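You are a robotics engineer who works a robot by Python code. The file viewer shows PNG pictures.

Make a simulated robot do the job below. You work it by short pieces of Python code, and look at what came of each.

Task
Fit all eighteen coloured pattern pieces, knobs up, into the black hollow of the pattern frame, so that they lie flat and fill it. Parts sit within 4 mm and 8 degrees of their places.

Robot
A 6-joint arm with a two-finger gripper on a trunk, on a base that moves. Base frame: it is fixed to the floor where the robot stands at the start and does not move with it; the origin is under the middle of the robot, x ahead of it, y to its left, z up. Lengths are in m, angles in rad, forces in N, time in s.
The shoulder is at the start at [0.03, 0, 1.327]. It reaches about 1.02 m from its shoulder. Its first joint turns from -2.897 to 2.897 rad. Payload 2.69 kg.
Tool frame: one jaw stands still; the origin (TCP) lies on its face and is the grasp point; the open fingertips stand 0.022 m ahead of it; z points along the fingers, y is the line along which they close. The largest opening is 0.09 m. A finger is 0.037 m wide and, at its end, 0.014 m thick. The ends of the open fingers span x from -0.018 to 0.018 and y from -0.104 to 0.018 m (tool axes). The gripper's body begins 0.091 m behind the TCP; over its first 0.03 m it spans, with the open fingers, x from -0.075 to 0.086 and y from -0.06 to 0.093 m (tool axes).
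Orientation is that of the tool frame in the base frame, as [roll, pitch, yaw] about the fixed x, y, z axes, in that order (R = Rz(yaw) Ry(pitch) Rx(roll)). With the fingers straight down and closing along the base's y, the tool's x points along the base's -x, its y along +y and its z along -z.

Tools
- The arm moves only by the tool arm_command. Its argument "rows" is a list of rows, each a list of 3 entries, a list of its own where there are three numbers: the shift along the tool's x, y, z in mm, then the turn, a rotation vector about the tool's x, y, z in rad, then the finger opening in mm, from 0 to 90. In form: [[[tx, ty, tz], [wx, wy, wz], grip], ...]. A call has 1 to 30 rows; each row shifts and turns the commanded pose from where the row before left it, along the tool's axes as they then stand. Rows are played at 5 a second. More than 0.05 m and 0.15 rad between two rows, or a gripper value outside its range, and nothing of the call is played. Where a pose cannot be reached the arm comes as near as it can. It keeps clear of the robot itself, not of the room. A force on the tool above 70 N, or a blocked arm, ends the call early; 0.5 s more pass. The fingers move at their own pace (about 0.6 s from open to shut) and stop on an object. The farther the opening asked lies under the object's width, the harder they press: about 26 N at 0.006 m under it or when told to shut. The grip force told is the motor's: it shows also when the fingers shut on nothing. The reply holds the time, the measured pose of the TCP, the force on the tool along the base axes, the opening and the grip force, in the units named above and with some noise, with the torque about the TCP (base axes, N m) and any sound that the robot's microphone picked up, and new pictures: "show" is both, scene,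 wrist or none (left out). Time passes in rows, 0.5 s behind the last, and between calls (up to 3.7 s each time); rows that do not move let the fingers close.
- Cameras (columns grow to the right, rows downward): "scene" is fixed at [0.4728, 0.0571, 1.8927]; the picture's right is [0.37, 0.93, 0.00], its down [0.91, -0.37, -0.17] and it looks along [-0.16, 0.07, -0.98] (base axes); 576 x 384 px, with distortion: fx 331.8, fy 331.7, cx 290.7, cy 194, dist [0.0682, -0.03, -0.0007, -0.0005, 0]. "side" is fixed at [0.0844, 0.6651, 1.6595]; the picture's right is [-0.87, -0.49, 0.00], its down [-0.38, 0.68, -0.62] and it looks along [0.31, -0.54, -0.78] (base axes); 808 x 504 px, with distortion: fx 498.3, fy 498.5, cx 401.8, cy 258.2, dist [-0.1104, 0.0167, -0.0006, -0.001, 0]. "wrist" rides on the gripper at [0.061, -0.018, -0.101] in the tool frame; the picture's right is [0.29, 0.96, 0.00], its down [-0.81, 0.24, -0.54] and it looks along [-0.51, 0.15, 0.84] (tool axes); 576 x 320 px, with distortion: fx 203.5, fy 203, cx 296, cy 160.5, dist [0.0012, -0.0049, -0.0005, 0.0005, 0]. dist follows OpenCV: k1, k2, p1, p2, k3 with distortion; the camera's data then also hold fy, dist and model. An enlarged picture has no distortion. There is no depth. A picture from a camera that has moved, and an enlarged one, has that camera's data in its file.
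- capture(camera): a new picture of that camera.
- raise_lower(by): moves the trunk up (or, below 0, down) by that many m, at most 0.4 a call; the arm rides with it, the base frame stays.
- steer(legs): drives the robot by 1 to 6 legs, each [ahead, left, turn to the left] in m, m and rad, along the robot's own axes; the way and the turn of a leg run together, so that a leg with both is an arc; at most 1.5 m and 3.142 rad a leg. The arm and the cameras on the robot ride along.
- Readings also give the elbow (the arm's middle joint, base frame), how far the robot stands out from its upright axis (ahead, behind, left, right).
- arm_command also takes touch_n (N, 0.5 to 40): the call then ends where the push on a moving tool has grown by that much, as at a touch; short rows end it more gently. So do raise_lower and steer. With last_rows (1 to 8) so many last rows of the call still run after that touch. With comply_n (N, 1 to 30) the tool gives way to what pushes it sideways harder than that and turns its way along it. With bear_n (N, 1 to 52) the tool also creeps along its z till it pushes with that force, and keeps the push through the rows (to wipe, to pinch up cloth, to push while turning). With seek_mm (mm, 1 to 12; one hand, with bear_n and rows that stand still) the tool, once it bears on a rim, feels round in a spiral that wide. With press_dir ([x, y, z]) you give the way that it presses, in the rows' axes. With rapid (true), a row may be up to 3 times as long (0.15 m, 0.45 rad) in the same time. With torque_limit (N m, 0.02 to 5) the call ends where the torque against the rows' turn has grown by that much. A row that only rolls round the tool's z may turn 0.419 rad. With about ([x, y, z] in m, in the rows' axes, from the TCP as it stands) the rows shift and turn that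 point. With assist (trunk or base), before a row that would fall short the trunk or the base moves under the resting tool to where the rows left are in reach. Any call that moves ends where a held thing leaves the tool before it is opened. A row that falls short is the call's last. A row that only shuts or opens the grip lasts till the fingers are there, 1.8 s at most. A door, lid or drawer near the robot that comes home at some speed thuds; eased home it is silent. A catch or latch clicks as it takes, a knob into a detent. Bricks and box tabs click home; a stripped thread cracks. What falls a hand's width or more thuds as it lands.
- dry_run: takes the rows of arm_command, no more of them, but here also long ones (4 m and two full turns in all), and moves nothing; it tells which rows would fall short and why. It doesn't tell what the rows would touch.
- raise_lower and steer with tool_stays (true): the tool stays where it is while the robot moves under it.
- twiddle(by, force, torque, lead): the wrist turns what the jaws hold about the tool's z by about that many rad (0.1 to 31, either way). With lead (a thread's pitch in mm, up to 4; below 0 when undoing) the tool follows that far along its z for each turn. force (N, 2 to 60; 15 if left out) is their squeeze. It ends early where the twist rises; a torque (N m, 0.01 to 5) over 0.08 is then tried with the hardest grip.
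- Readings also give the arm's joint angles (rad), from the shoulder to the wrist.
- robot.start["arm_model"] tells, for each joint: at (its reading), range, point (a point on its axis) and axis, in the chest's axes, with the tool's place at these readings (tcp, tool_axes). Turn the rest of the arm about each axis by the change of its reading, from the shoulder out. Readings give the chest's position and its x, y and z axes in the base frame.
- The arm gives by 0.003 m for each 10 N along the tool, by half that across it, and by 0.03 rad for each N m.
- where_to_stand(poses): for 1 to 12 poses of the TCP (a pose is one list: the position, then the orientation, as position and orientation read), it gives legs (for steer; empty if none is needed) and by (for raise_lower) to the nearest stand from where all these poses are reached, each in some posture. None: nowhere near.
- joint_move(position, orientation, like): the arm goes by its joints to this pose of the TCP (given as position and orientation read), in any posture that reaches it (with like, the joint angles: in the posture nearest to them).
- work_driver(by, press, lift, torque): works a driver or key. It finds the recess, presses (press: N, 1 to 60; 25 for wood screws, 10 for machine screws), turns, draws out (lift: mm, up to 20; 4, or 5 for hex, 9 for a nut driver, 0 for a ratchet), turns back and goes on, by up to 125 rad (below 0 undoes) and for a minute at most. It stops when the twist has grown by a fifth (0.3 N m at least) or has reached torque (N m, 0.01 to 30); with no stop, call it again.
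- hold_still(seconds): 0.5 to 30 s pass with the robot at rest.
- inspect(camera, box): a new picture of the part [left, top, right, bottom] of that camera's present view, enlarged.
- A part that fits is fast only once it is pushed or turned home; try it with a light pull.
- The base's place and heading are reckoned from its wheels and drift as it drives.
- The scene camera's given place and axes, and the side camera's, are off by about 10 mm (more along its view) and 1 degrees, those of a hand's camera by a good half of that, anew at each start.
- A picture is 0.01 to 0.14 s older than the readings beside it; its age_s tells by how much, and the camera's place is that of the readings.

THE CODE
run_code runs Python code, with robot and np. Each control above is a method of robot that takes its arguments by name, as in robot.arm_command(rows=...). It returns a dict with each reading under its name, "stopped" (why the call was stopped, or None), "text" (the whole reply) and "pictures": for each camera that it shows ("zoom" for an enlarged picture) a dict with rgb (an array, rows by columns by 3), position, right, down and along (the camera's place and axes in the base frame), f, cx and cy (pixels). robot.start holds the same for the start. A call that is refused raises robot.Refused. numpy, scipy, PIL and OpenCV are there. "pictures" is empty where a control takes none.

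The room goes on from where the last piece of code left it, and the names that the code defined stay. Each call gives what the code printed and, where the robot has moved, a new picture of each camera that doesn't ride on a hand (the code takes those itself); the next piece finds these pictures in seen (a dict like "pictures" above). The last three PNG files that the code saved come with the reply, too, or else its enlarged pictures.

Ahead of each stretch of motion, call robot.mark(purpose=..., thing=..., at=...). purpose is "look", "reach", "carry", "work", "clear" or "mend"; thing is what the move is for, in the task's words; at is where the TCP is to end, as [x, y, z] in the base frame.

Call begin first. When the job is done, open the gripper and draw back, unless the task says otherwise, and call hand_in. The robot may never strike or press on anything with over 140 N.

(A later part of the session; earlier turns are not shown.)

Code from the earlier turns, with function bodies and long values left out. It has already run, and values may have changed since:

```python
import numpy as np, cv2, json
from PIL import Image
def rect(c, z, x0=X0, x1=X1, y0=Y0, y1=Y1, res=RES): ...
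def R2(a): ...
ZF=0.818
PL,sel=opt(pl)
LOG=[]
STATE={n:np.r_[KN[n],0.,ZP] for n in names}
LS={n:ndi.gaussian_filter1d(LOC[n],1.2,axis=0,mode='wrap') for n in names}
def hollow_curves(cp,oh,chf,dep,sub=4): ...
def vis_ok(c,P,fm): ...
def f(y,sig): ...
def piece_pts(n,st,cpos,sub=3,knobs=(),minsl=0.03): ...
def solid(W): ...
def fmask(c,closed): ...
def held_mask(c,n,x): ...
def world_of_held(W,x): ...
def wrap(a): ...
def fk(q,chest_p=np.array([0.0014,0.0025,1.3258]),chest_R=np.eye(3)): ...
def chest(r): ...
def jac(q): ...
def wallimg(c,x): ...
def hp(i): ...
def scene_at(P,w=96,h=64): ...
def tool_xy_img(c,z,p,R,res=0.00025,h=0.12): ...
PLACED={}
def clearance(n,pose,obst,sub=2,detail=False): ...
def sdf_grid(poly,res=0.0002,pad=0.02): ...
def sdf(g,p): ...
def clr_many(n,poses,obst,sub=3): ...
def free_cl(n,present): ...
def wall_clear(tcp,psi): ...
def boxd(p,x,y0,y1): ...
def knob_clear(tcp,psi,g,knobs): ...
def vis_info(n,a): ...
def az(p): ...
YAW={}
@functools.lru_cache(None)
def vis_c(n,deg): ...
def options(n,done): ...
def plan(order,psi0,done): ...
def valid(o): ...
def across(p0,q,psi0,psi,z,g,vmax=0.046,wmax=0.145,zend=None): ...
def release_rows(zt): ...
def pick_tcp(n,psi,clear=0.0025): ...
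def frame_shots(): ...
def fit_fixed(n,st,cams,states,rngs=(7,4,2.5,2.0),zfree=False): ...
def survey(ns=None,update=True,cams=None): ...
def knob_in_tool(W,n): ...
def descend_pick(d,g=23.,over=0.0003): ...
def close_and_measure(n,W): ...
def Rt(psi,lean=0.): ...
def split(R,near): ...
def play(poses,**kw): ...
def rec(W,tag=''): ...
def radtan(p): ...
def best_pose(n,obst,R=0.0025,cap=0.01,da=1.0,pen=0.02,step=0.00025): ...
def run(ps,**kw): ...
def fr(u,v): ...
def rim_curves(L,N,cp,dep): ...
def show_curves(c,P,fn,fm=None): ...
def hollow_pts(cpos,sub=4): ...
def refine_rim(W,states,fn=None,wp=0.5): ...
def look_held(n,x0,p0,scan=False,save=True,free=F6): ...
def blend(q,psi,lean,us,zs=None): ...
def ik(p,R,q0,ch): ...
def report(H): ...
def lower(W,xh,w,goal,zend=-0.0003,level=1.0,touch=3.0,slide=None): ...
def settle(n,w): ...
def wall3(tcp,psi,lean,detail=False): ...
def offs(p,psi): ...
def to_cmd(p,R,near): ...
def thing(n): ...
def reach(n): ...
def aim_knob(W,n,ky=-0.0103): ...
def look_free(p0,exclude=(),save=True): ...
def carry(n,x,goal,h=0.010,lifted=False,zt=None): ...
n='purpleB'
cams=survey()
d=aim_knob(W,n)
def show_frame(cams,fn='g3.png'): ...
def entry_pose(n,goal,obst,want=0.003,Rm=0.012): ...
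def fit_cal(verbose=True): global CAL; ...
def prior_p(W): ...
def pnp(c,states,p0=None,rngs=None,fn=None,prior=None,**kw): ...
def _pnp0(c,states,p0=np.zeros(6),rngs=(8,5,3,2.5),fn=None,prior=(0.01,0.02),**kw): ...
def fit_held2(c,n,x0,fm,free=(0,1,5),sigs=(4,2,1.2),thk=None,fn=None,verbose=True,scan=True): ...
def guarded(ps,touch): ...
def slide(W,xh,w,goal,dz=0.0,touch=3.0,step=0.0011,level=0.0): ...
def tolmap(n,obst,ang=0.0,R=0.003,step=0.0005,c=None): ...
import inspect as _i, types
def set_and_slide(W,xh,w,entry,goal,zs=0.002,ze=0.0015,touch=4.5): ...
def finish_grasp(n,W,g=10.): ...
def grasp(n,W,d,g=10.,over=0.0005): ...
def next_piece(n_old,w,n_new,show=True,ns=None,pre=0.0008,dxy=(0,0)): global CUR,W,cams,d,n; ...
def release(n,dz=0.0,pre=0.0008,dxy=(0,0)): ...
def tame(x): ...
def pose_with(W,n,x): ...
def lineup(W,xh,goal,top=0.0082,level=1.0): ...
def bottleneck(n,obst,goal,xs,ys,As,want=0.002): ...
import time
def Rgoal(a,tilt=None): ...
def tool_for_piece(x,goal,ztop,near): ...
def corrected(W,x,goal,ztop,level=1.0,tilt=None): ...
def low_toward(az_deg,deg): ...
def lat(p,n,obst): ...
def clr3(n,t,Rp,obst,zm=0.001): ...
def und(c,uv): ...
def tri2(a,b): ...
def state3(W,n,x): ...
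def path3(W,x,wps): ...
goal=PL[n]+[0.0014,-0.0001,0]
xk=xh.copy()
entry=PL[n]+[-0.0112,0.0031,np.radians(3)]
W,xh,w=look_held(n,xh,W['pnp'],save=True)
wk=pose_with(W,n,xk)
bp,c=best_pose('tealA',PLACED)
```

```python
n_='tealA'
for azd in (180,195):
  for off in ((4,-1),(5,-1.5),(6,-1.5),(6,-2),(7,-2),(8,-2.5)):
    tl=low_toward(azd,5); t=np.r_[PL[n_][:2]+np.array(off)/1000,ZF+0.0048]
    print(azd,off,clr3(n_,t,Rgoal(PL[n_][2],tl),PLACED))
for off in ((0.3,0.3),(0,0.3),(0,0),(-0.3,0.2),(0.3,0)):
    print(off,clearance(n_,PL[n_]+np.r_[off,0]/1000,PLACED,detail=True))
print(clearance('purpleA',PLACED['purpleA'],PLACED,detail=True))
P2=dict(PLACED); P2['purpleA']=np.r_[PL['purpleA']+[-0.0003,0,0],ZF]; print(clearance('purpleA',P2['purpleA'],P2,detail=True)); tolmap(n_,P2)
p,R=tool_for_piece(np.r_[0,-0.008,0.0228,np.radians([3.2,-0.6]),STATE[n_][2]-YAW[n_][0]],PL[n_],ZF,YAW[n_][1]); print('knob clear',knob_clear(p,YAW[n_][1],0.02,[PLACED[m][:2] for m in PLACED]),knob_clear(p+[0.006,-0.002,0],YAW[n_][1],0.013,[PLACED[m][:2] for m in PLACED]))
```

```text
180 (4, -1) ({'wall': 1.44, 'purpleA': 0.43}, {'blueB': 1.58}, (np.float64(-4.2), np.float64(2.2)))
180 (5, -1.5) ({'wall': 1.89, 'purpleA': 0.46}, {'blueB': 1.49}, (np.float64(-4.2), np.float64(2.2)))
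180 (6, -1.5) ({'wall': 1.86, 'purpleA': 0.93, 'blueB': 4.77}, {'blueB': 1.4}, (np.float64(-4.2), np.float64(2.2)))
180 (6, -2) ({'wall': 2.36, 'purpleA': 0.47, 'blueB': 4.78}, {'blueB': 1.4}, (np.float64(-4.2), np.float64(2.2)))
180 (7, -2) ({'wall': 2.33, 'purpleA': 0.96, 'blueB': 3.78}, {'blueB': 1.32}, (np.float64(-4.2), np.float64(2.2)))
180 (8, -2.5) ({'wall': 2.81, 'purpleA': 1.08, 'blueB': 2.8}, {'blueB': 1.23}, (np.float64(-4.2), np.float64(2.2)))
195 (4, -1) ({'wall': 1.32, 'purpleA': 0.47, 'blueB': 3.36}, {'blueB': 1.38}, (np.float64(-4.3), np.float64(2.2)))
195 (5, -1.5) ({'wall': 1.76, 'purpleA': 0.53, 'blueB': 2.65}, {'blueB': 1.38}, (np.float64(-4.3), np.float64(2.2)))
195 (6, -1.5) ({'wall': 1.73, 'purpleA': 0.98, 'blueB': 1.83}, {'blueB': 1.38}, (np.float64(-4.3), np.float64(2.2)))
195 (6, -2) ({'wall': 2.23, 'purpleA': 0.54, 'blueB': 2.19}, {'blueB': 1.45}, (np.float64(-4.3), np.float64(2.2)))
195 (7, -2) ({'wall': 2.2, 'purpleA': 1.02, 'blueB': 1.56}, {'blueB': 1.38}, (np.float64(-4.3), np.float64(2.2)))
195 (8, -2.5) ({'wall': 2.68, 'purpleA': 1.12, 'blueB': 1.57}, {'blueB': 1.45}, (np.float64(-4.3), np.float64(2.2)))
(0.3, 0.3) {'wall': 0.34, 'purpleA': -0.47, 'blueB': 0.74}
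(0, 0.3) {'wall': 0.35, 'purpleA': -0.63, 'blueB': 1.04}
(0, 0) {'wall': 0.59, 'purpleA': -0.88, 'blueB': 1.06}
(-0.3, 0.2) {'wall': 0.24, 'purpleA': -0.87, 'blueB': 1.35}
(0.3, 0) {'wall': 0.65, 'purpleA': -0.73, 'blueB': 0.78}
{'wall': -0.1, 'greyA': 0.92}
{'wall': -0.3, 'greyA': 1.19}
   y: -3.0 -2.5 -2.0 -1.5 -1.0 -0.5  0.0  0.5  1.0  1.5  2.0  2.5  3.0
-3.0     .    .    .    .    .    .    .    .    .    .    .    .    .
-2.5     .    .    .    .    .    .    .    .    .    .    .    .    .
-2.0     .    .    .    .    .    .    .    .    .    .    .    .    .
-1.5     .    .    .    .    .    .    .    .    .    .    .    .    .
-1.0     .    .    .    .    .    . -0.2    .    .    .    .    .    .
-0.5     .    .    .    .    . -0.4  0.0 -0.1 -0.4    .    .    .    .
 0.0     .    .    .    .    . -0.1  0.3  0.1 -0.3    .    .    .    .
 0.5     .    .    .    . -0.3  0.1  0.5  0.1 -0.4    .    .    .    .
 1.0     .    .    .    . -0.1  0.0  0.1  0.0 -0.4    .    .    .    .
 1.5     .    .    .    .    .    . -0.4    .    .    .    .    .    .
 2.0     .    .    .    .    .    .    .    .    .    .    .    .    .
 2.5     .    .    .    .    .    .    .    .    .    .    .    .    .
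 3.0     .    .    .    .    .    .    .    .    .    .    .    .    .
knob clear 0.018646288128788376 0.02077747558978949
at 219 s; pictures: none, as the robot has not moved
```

```python
W=look_free(W['pnp'],save=True); d=aim_knob(W,n)
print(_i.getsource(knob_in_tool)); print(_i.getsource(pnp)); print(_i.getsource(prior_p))
```

```text
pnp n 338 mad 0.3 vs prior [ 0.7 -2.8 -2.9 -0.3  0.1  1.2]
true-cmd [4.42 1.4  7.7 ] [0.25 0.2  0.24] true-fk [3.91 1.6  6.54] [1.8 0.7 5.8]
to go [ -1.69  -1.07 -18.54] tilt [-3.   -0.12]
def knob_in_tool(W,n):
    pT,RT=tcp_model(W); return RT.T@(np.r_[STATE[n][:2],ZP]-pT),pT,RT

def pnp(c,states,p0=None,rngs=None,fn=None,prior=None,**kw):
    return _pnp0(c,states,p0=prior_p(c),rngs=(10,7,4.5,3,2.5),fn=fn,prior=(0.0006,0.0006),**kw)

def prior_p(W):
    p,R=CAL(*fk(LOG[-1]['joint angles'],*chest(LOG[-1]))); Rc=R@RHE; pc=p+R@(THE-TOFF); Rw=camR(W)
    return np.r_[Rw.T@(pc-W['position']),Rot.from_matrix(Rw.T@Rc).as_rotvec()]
at 219 s; pictures: g1.png
```

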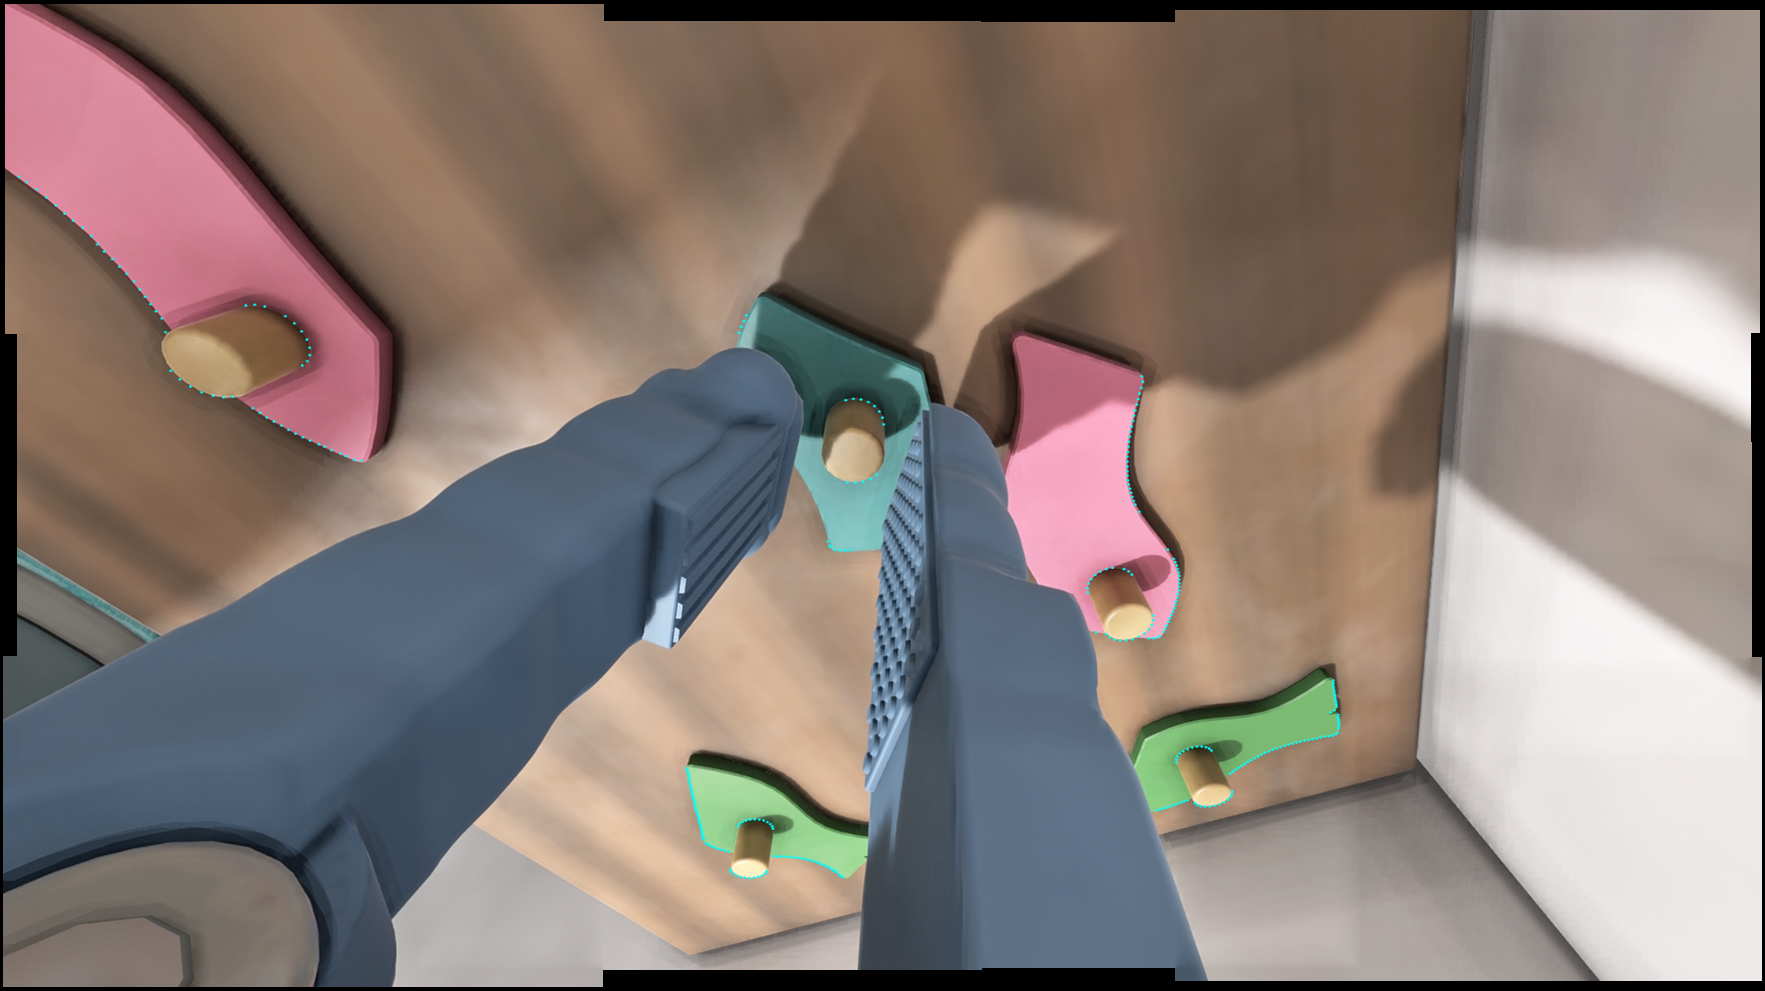

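```python
W,xh,w=grasp(n,W,d)
assert 0.012<LOG[-1]['finger_gap']<0.0145
xh=tame(xh)
TILT=low_toward(180,5.2); entry=PL[n]+[0.0075,-0.0015,0]
carry(n,xh,entry-[0.001,0.0015,0],h=0.014)
W,xh,w=look_held(n,xh,None,save=True); rec(W,'hover'); state3(W,n,xh)
print('to entry',((entry-w[:3])[:2]*1000).round(2))
```

```text
t 220.8 pos [0.5306, -0.0378, 0.8283] err [2.9 2.7 2.8] [ 0.05  0.05 -0.1 ] F [0.1, -0.8, 1.4] gap 0.0215 0.0 stop None
pnp n 318 mad 0.31 vs prior [ 0.6 -3.3 -3.1 -0.2  0.6  0. ]
true-cmd [5.58 1.52 8.9 ] [0.26 0.15 0.25] true-fk [4.12 2.1  6.46] [1.9 0.9 7.1]
to go [-1.18 -0.13  0.01] tilt [-3.03 -0.07]
t 221.5 pos [0.5298, -0.039, 0.8281] err [2.1 1.5 2.6] [ 0.08  0.25 -0.16] F [0.2, -0.8, 0.4] gap 0.0131 12.0 stop None
held tealA mm [ 0.56 -8.15 22.46] deg [  3.51  -1.34 127.27] out 0.01 n 233 score 4.089
pnp n 314 mad 0.31 vs prior [ 0.3 -2.9 -2.  -0.7  0.1  0.1]
rim refine [-0.06 -0.36  0.02 -1.45 -0.07 -0.21] score 4.91 n 630
piece-nominal mm [  98.33 -327.41] deg -100.1 top-ZF -6.31 (-6.9..-5.3) | true-cmd [4.82 1.07 9.05] [0.21 0.22 0.24] true-fk [3.4 1.5 5.7] [0.3 2.2 6.8]
on table: moved [ 2.38 -1.27] -2.65 z 0.19
rows 21 wall 71.8 every row is in reach
t 226.9 pos [0.4392, 0.2974, 0.8462] err [4.2 2.2 1.5] [ 0.21  0.07 -0.23] F [0.1, -0.7, -0.1] gap 0.0131 12.2 stop None
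held tealA mm [ 0.46 -8.13 22.52] deg [  3.07  -1.2  127.33] out 0.07 n 231 score 4.868
pnp n 1040 mad 0.32 vs prior [ 0.4 -1.8 -1.1 -0.9  0.2 -0.3]
rim refine [-0.31 -0.03  0.08 -0.38  1.13 -0.61] score 5.04 n 2452
piece-nominal mm [ 8.39 -0.55] deg 0.04 top-ZF 11.8 (8.2..15.9) | true-cmd [4.42 2.62 8.31] [0.08 0.38 0.14] true-fk [1.8 3.1 5.5] [-2.7  3.1  8.1]
clearance {'wall': 0.86, 'purpleA': 2.72, 'blueB': -7.22}
tilt 6.0 deg, low toward -179 ({}, {'blueB': 8.74}, (np.float64(2.2), np.float64(9.9)))
to entry [-0.89 -0.95]
at 227 s; pictures: scene, side, g1.png, g2.png
```

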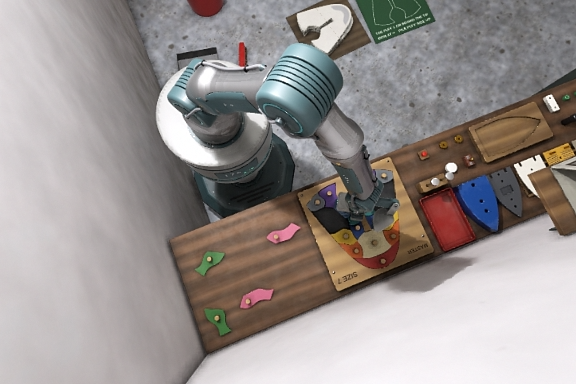

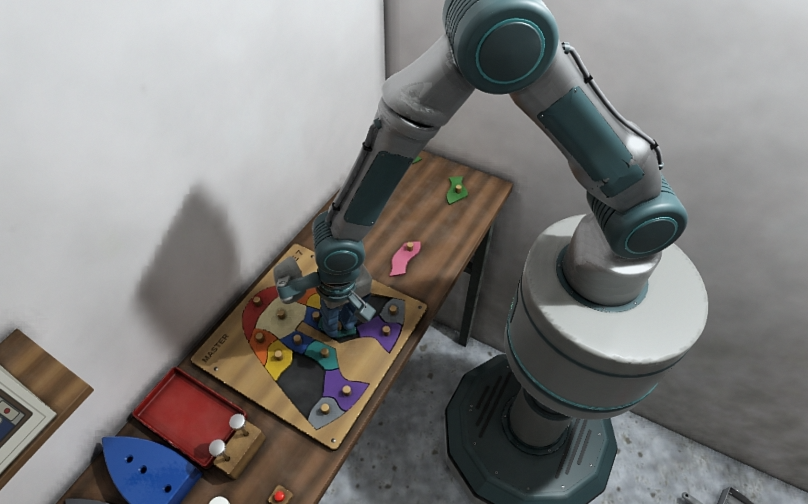

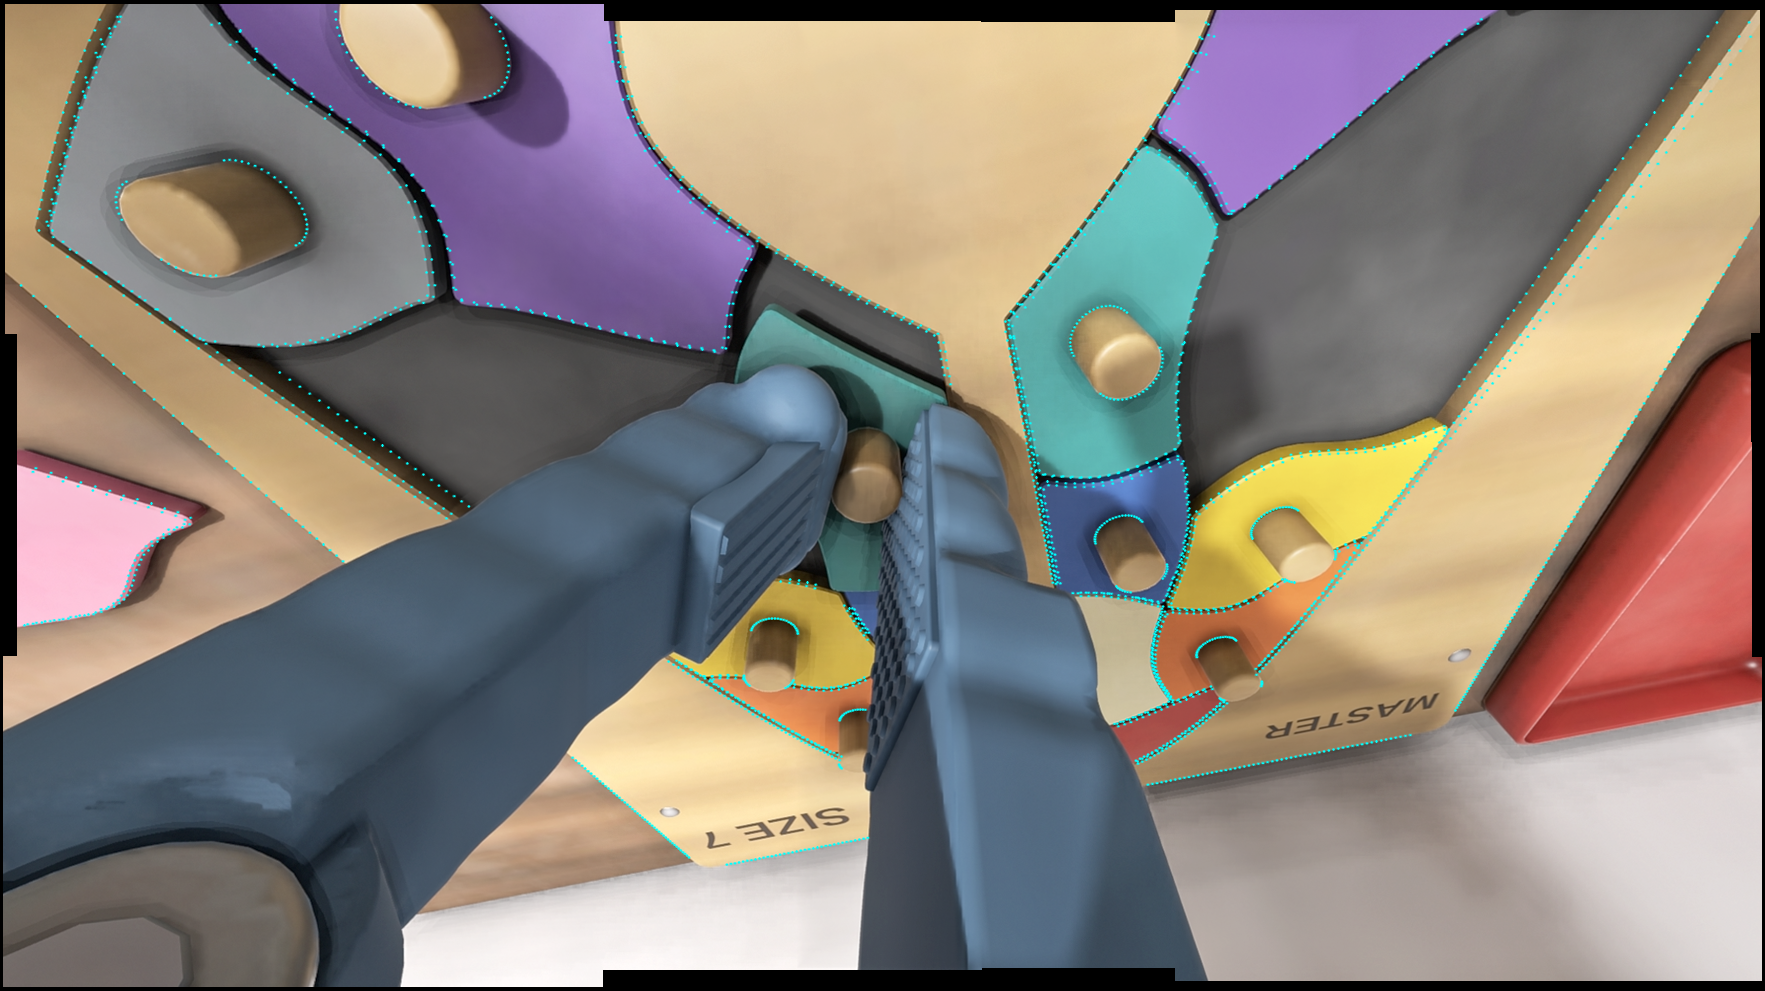

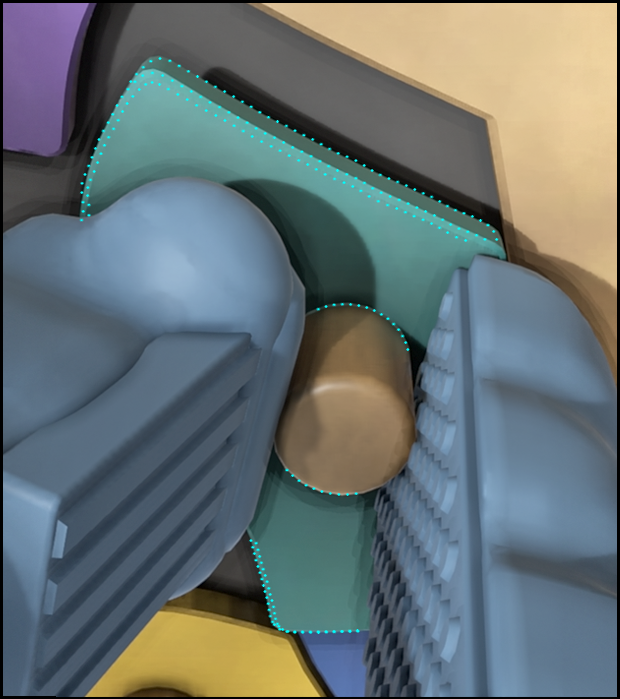

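```python
xk=xh.copy(); TILT=low_toward(180,5.8); P0=PL[n]
wps=[(P0+[0.0081,-0.0013,0],0.0105,TILT),(P0+[0.008,-0.0015,0],0.0080,TILT),(P0+[0.0075,-0.0014,0],0.0060,TILT),(P0+[0.0058,-0.0009,0],0.0054,TILT),(P0+[0.0036,-0.0004,0],0.0054,TILT),(P0+[0.0017,0.0,0],0.0054,TILT),(P0+[0.0006,0.0002,0],0.0054,TILT)]
r=guarded(path3(W,xk,wps),3.5)
W,xh,w=look_held(n,xk,W['pnp'],save=True); rec(W,'slid'); state3(W,n,xh); wk=pose_with(W,n,xk); state3(W,n,xk)
print(LOG[-1]['contact_force'])
```

```text
t 228.6 pos [0.4322, 0.2991, 0.8403] err [4.9 3.1 2. ] [ 0.31 -0.1  -0.15] F [-0.5, 0.4, -0.3] gap 0.0131 11.9 stop None
held tealA mm [ 0.22 -7.92 22.8 ] deg [  3.02  -1.07 127.13] out 0.14 n 202 score 4.419
pnp n 1063 mad 0.31 vs prior [-0.6 -2.3 -0.9  0.4 -2.2  0.4]
rim refine [-0.24  0.02  0.05 -0.05  0.75 -0.26] score 5.09 n 2471
piece-nominal mm [1.25 1.38] deg -0.17 top-ZF 6.12 (2.5..10.1) | true-cmd [4.64 3.69 9.29] [0.17 0.19 0.19] true-fk [1.1 2.  4.9] [-3.7  5.3  5.8]
clearance {'wall': -0.76, 'purpleA': 1.0, 'blueB': -0.42}
tilt 5.9 deg, low toward -178 ({'wall': -0.79, 'purpleA': 1.23}, {'wall': -0.72, 'blueB': 3.75}, (np.float64(-3.4), np.float64(4.2)))
with kept in-hand pose: off [0.9 1.3] deg 0.0 top-ZF 6.36 (2.7..10.5) {'wall': -0.68, 'purpleA': 0.71, 'blueB': -0.08}
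tilt 6.0 deg, low toward -179 ({'wall': -0.68, 'purpleA': 0.95}, {'wall': -0.53, 'blueB': 4.02}, (np.float64(-3.2), np.float64(4.5)))
[-0.5, 0.4, -0.3]
at 229 s; pictures: scene, side, g1.png, g2.png
```

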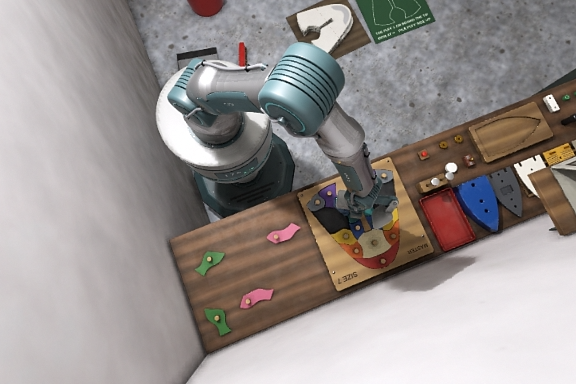

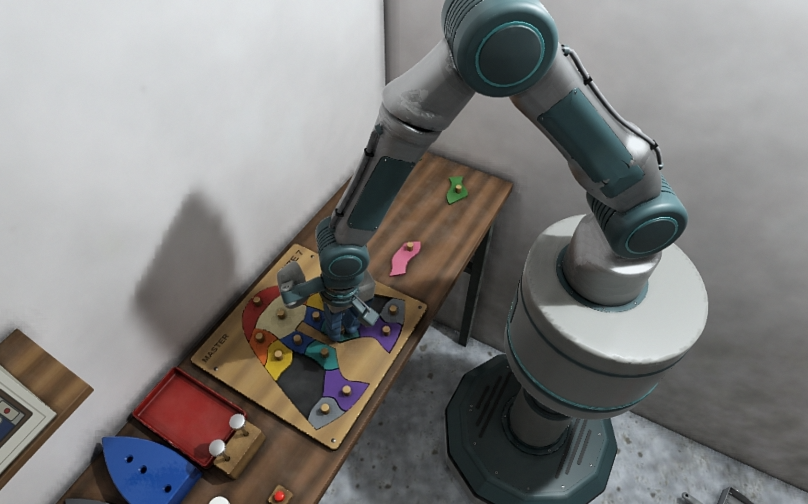

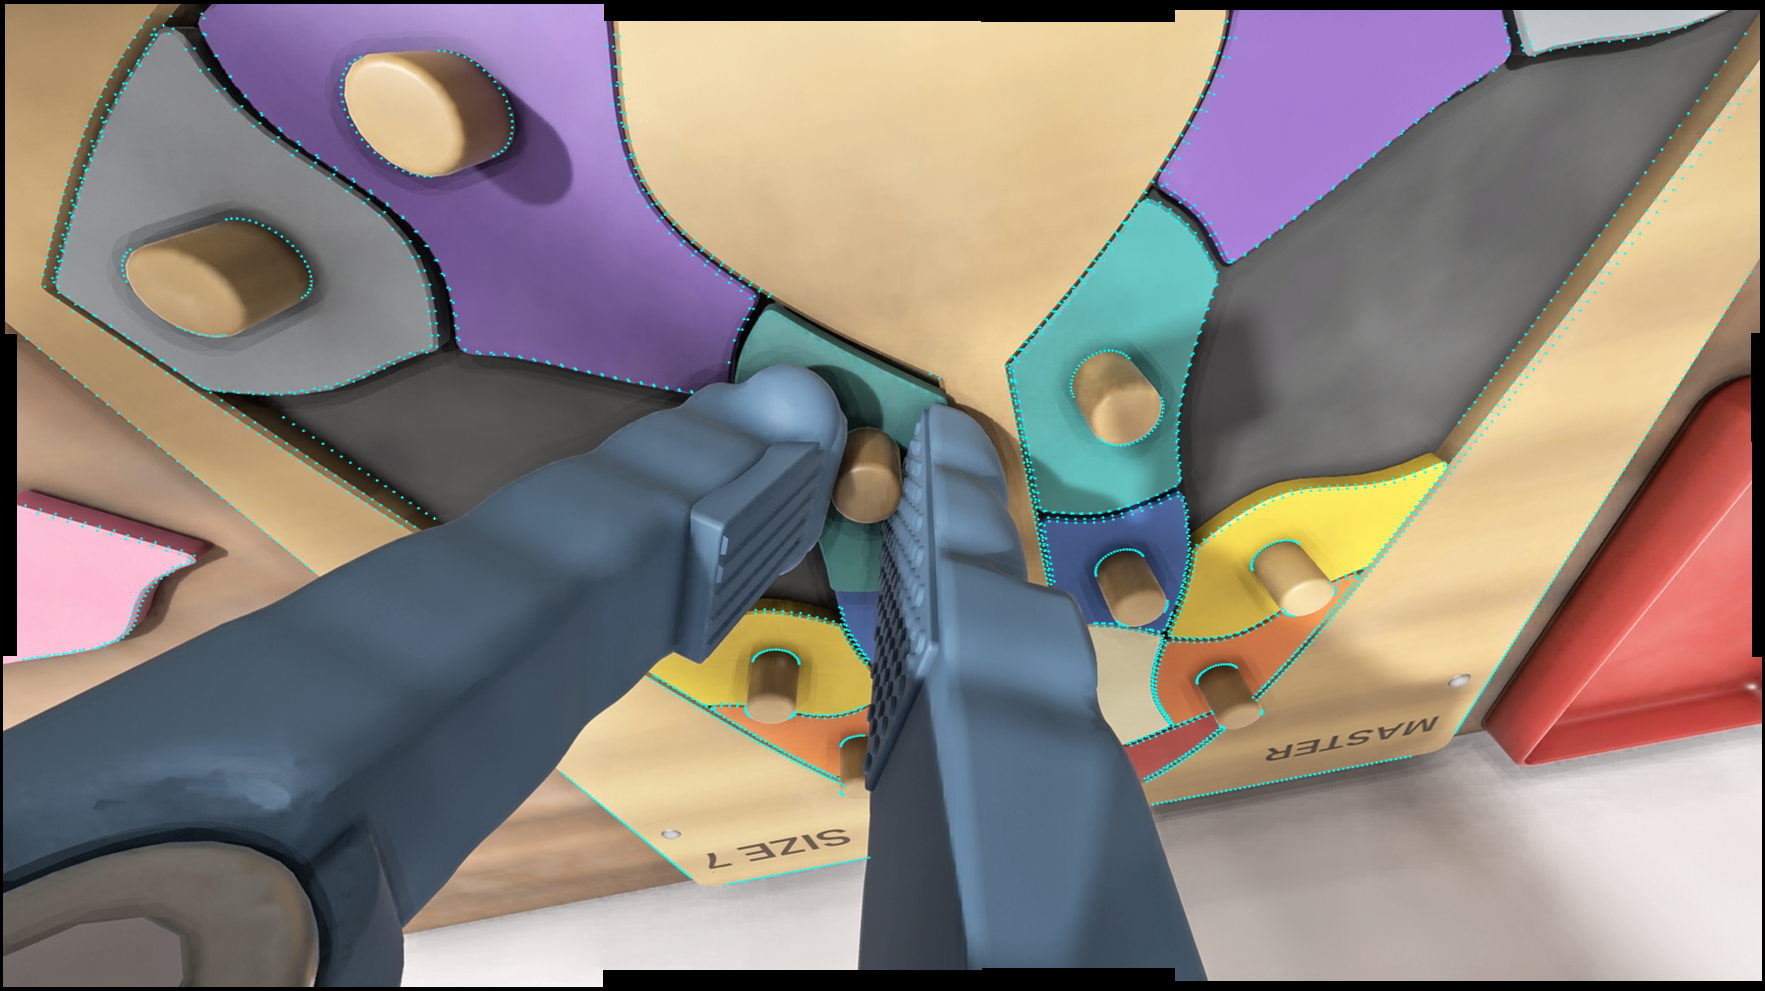

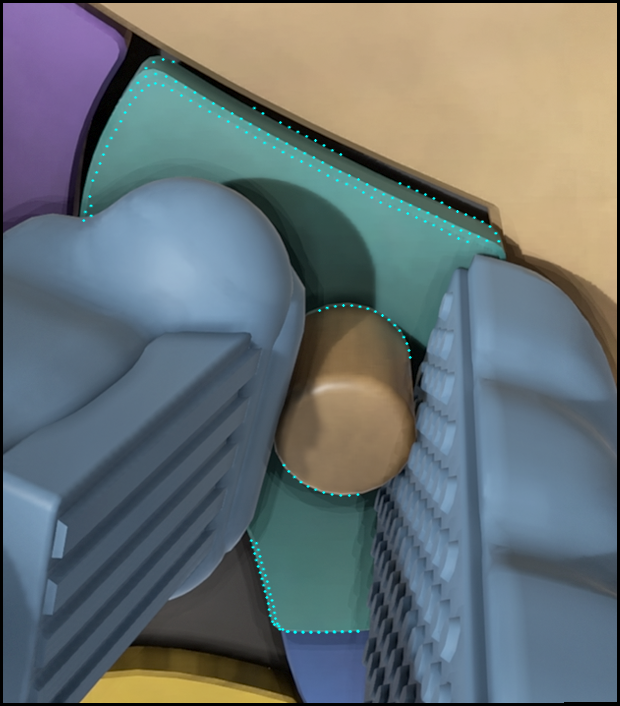

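```python
T0=TILT.copy()
wps=[(P0+[0.0001,0.0003,0],0.0057,T0),(P0+[-0.0004,-0.0002,0],0.0050,T0*0.88),(P0+[-0.0005,-0.0002,0],0.0039,T0*0.62),(P0+[-0.0004,-0.0001,0],0.0027,T0*0.36),(P0+[-0.0002,0.0001,0],0.0016,T0*0.13),(P0+[0.0,0.0003,0],0.0007,T0*0)]
r=guarded(path3(W,xk,wps),4.0); TILT=np.zeros(3)
W,xh,w=look_held(n,xk,W['pnp'],save=True); rec(W,'down'); state3(W,n,xh); wk=pose_with(W,n,xk); state3(W,n,xk)
print(LOG[-1]['contact_force'])
```

```text
t 230.2 pos [0.4336, 0.2967, 0.8347] err [4.8 1.7 2.4] [ 0.24 -0.18 -0.11] F [0.4, 0.4, -0.3] gap 0.0131 12.4 stop None
held tealA mm [ 0.57 -8.01 22.45] deg [  2.49  -0.77 127.16] out 0.19 n 223 score 5.15
pnp n 1037 mad 0.33 vs prior [ 0.3 -2.  -0.4 -1.1 -0.  -0.5]
rim refine [-0.27 -0.07  0.11 -0.59  0.91 -0.54] score 5.07 n 2474
piece-nominal mm [ 0.34 -0.8 ] deg -0.01 top-ZF 1.47 (1.2..1.7) | true-cmd [4.98 2.43 9.99] [0.21 0.12 0.32] true-fk [2.  3.  4.8] [-3.   2.9  8.1]
clearance {'wall': 1.38, 'purpleA': -1.41, 'blueB': 0.52}
tilt 0.7 deg, low toward -88 ({'wall': 1.34, 'purpleA': -1.4, 'blueB': 0.52}, {'purpleA': -4.84}, (np.float64(-4.8), np.float64(-4.3)))
with kept in-hand pose: off [ 0.38 -0.96] deg 0.15 top-ZF 1.39 (1.3..1.4) {'wall': 1.53, 'purpleA': -1.61, 'blueB': 0.44}
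tilt 0.1 deg, low toward -157 ({'wall': 1.53, 'purpleA': -1.6, 'blueB': 0.43}, {'purpleA': -4.65}, (np.float64(-4.7), np.float64(-4.6)))
[0.4, 0.4, -0.3]
at 230 s; pictures: scene, side, g1.png, g2.png
```

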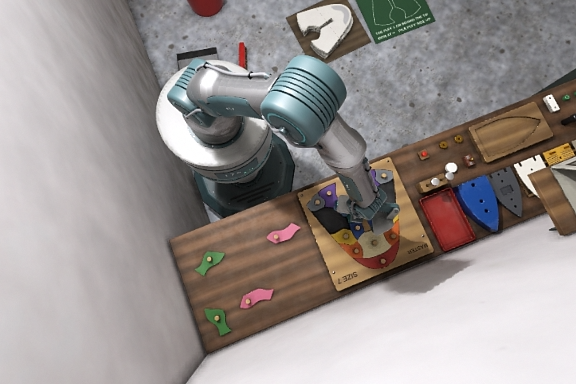

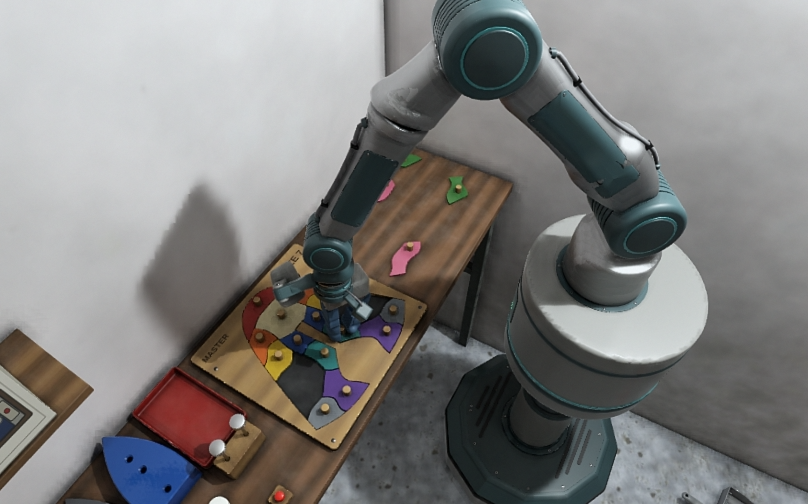

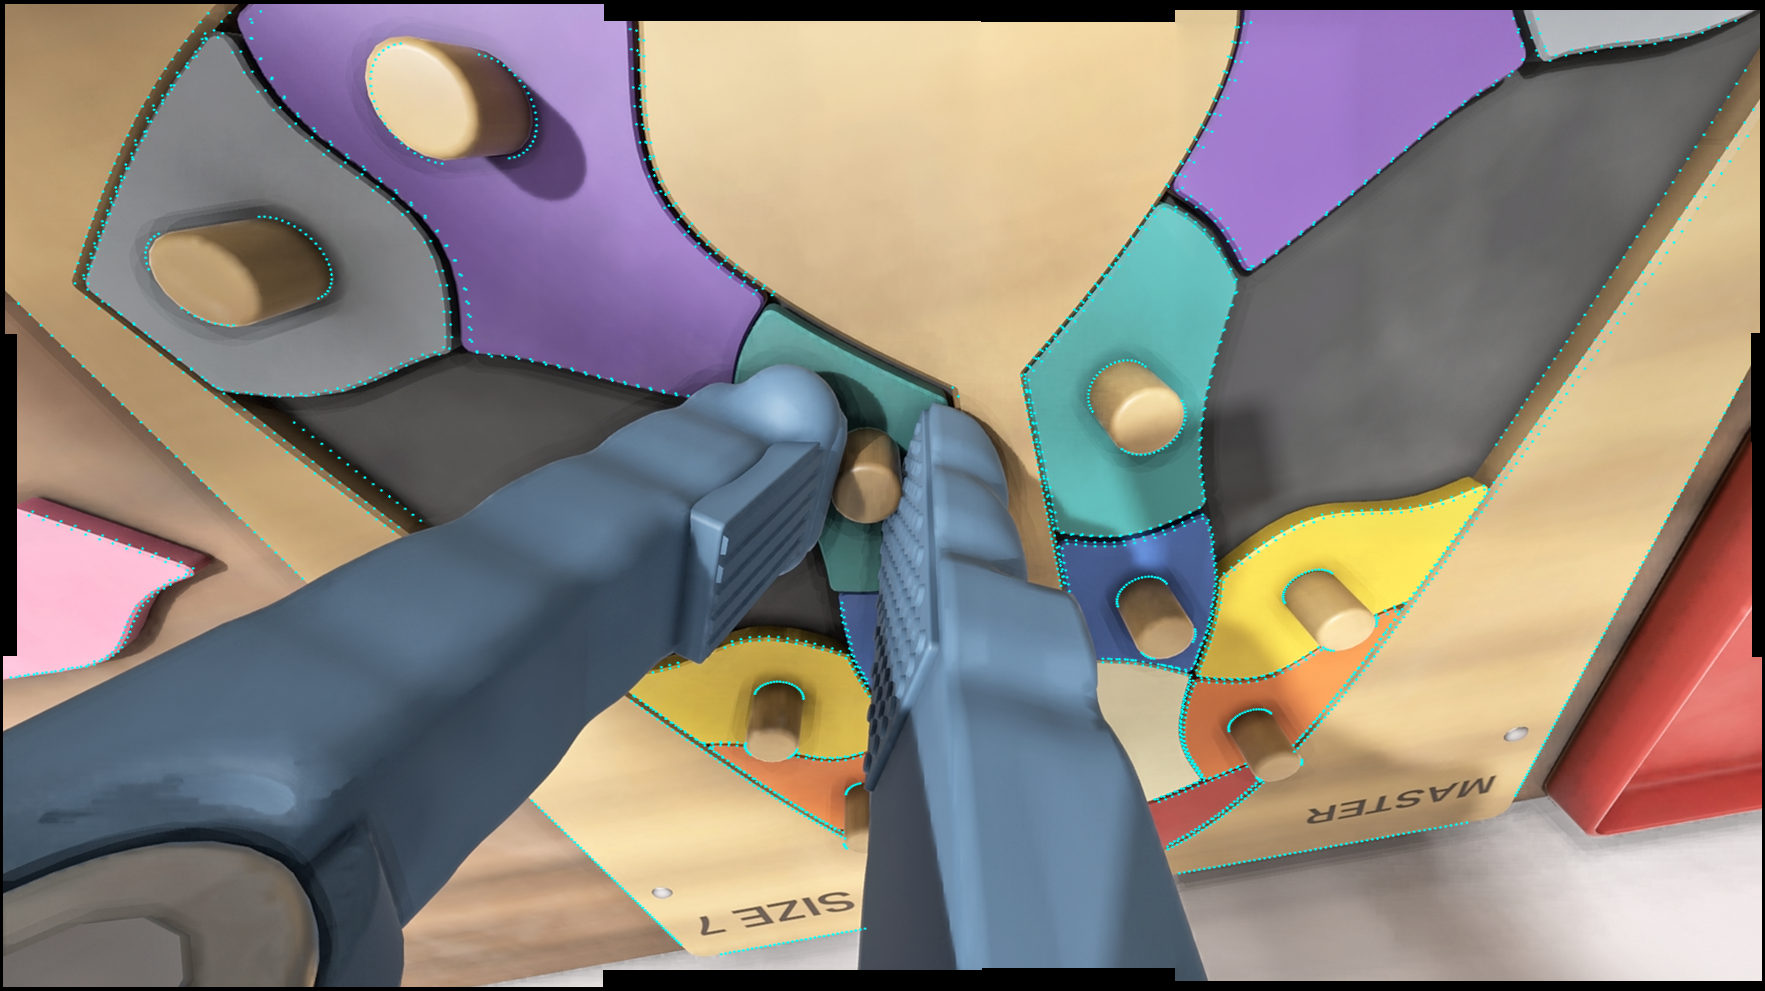

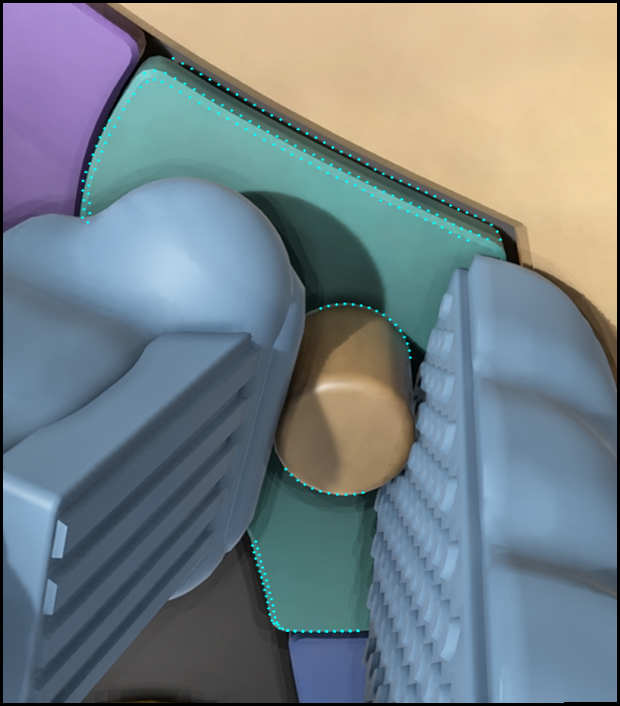

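```python
next_piece('tealA',wk,'greenA',pre=0.0005,dxy=(0.0,0.0017))
tolmap('greenA',PLACED)
```

```text
t 231.8 pos [0.4334, 0.3009, 0.8601] err [4.4 2.6 2.9] [ 0.24 -0.18 -0.22] F [0.8, 0.2, 0.1] gap 0.0201 0.1 stop None
rows 16 wall 37.7 every row is in reach
t 236.2 pos [0.4149, -0.1785, 0.8472] err [1.7 2.4 1.9] [ 0.31  0.33 -0.24] F [-1.0, 0.3, -0.8] gap 0.0221 0.0 stop None
greyA    off [-0.63 -1.05] -0.16 moved [0.   0.01] 0.01 z -0.22 [0.7, 0.93]
purpleA  off [-0.11 -0.16] -0.18 moved [-0.84 -0.64] -0.65 z -0.13 [0.95, 0.76]
red      off [ 0.81 -0.31] -0.44 moved [-0.04 -0.01] 0.01 z 0.12 [0.29, 0.61]
purpleB  off [-0.67  0.12] 0.08 moved [-0. -0.] 0.01 z -0.34 [0.93, 0.92]
cream    off [ 0.61 -0.17] 0.3 moved [0.06 0.01] 0.06 z -0.50 [0.77, 0.99]
orangeA  off [ 0.8  -0.03] -0.33 moved [-0.02 -0.03] -0.01 z -0.19 [0.38, 0.88]
orangeB  off [ 1.9  -0.73] -0.51 moved [ 0.   -0.01] -0.05 z -0.68 [0.54, 0.59]
blueB    off [1.07 0.43] 0.11 moved [ 0.23 -0.13] 0.02 z -0.49 [0.71, 0.72]
blueA    off [ 1.14 -0.38] 0.46 moved [ 0.01 -0.01] -0.04 z -0.26 [0.54, 0.68]
tealB    off [-0.1  -0.83] 0.37 moved [ 0.   -0.01] -0.01 z -0.34 [0.67, 0.71]
yellowB  off [1.47 0.32] 0.04 moved [ 0.01 -0.  ] -0.0 z -0.41 [0.82, 1.0]
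greyB    off [-0.56  1.11] -0.05 moved [ 0.   -0.02] -0.01 z -0.67 [0.64, 0.82]
yellowA  off [1.83 0.02] 0.08 moved [ 0.   -0.01] -0.0 z -0.71 [0.76, 0.9]
tealA    off [0.69 1.05] -0.01 moved [0.32 0.31] -0.16 z -0.45 [0.81, 0.91]
pnp n 206 mad 0.19 vs prior [-0.3 -1.7 -2.   0.1  0.4 -0.2]
true-cmd [3.96 0.13 9.23] [0.5  0.42 0.18] true-fk [2.2  1.32 6.72] [1.  3.8 7.2]
to go [ -1.29   0.02 -20.07] tilt [-2.76  0.2 ]
   y: -3.0 -2.5 -2.0 -1.5 -1.0 -0.5  0.0  0.5  1.0  1.5  2.0  2.5  3.0
-3.0     .    . -0.1  0.3  0.8  1.3  1.5  1.0  0.5  0.0    .    .    .
-2.5     .    . -0.3  0.2  0.7  1.1  1.4  0.9  0.5 -0.0    .    .    .
-2.0     .    . -0.4  0.0  0.5  0.9  1.3  0.8  0.4 -0.1    .    .    .
-1.5     .    .    . -0.2  0.3  0.8  1.2  0.8  0.3 -0.2    .    .    .
-1.0     .    .    . -0.3  0.1  0.6  1.1  0.7  0.2 -0.3    .    .    .
-0.5     .    .    .    . -0.0  0.5  0.9  0.6  0.1 -0.4    .    .    .
 0.0     .    .    .    . -0.2  0.3  0.8  0.5  0.0    .    .    .    .
 0.5     .    .    .    . -0.3  0.1  0.6  0.5 -0.0    .    .    .    .
 1.0     .    .    .    .    . -0.0  0.4  0.4 -0.1    .    .    .    .
 1.5     .    .    .    .    . -0.3  0.0  0.2 -0.2    .    .    .    .
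 2.0     .    .    .    .    .    . -0.4 -0.3 -0.2    .    .    .    .
 2.5     .    .    .    .    .    .    .    .    .    .    .    .    .
 3.0     .    .    .    .    .    .    .    .    .    .    .    .    .
at 236 s; pictures: scene, side, g3.png
```

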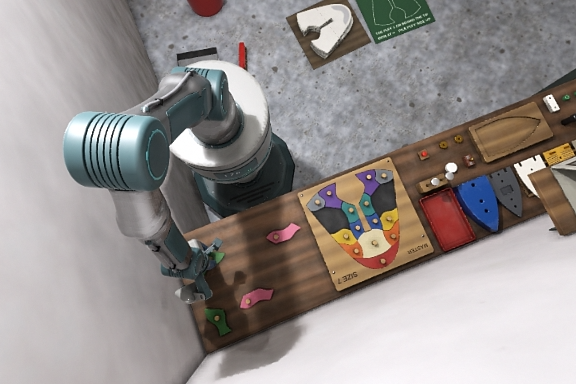

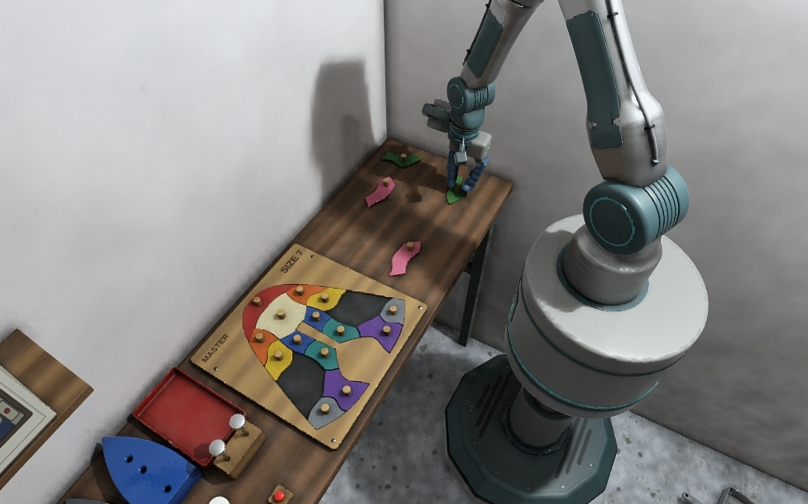

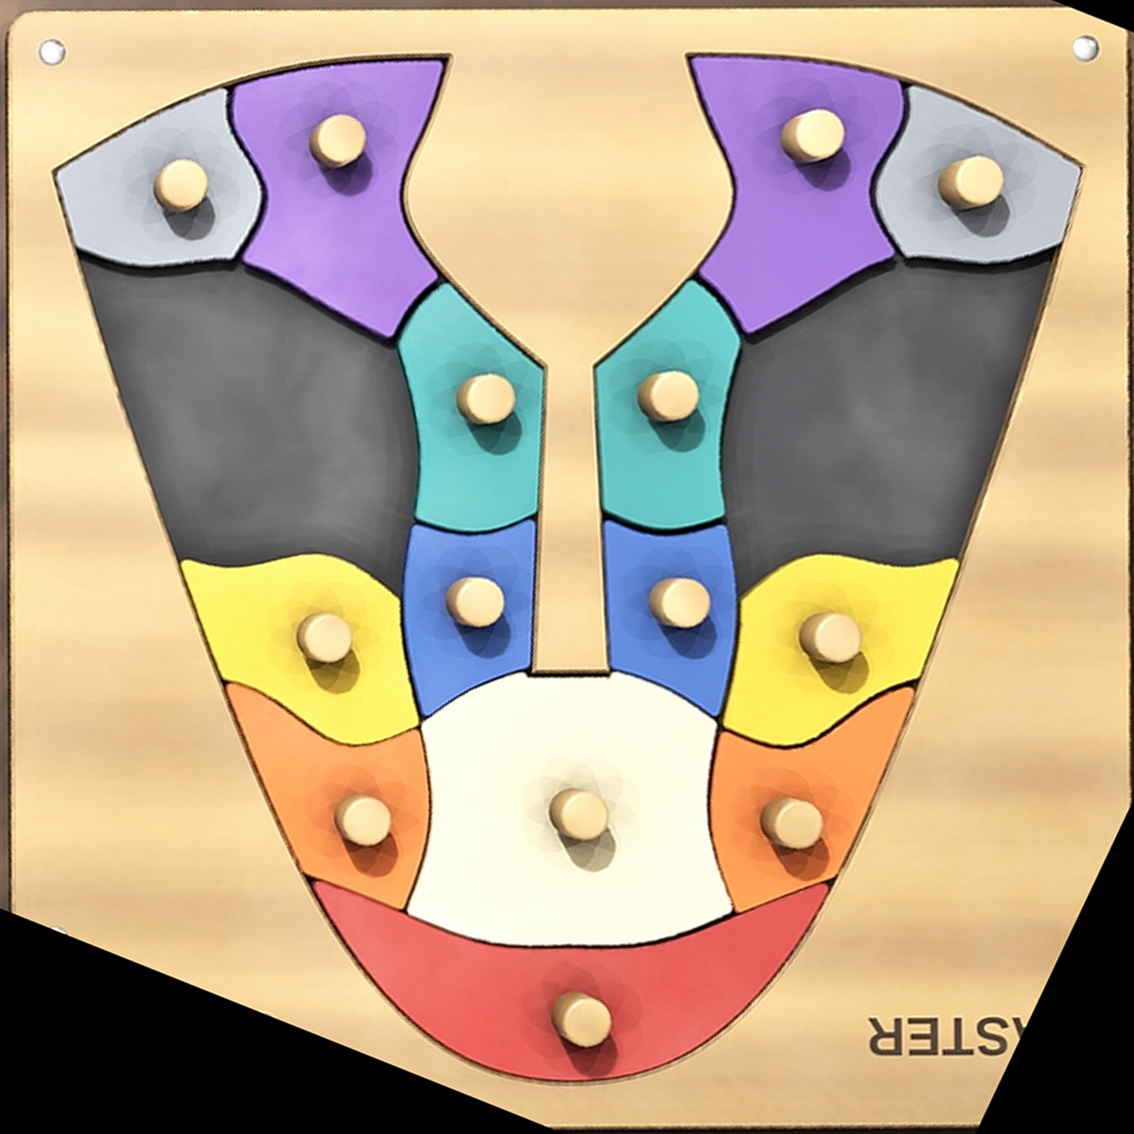

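```python
img=rect(cams[0],ZF,0.31,0.65,0.15,0.49,0.0003).copy()
for m,col in (('greenA',(0,255,0)),('greenB',(0,255,0)),('pinkA',(255,100,200)),('pinkB',(255,100,200))):
    p=LS[m]@R2(PL[m][2]).T+PL[m][:2]; uv=np.c_[(p[:,1]-0.15)/0.0003,(p[:,0]-0.31)/0.0003]
    cv2.polylines(img,[uv.round().astype(np.int32)],True,col,1,cv2.LINE_AA); cv2.circle(img,(int((PL[m][1]-0.15)/0.0003),int((PL[m][0]-0.31)/0.0003)),23,col,1)
Image.fromarray(img).save('g3.png')
def pair(first,last,contact=-0.00025):
    g=np.arange(-0.0025,0.00251,0.0005); a=np.radians([-1,-0.5,0,0.5,1])
    G=np.stack(np.meshgrid(g,g,a,indexing='ij'),-1).reshape(-1,3)
    C=np.min(list(clr_many(first,PL[first]+G,PLACED,sub=3).values()),0); ok=G[C>contact]; out=[]
    for o in ok:
        ob=dict(PLACED); ob[first]=np.r_[PL[first]+o,ZF]
        bp,c=best_pose(last,ob,R=0.002,step=0.0005,da=1.0); out.append((c,o,bp-PL[last]))
    out.sort(key=lambda t:-t[0])
    for c,o,b in out[:5]+out[len(out)//2:len(out)//2+1]: print(first,(o*[1000,1000,57.3]).round(1),'->',last,(b*[1000,1000,57.3]).round(1),'clear %.2f'%(c*1000))
t0=time.time()
pair('greenA','pinkA'); pair('pinkA','greenA'); print(time.time()-t0)
```

```text
greenA [ 1.5  0.5 -0.5] -> pinkA [ 1.   0.5 -0.5] clear 0.83
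greenA [2. 1. 0.] -> pinkA [ 1.   0.5 -0.5] clear 0.83
greenA [ 1.5 -0.5  0. ] -> pinkA [1.  0.5 0. ] clear 0.62
greenA [1.5 0.  0. ] -> pinkA [1.  0.5 0. ] clear 0.62
greenA [1.5 0.5 0. ] -> pinkA [1.  0.5 0. ] clear 0.62
greenA [-1.5 -0.5  0. ] -> pinkA [-1. -1.  0.] clear -0.32
pinkA [-1.  -0.5  0.5] -> greenA [0. 0. 0.] clear 0.77
pinkA [-0.5  0.   0. ] -> greenA [0. 0. 0.] clear 0.68
pinkA [-1. -1.  0.] -> greenA [0.5 0.  0. ] clear 0.59
pinkA [-0.5 -0.5  0. ] -> greenA [0.5 0.  0. ] clear 0.59
pinkA [-0.5 -0.5  0.5] -> greenA [0.5 0.  0. ] clear 0.59
pinkA [1.5 0.5 0. ] -> greenA [1.5 0.5 0. ] clear 0.18
15.994782447814941
at 236 s; pictures: g3.png
```

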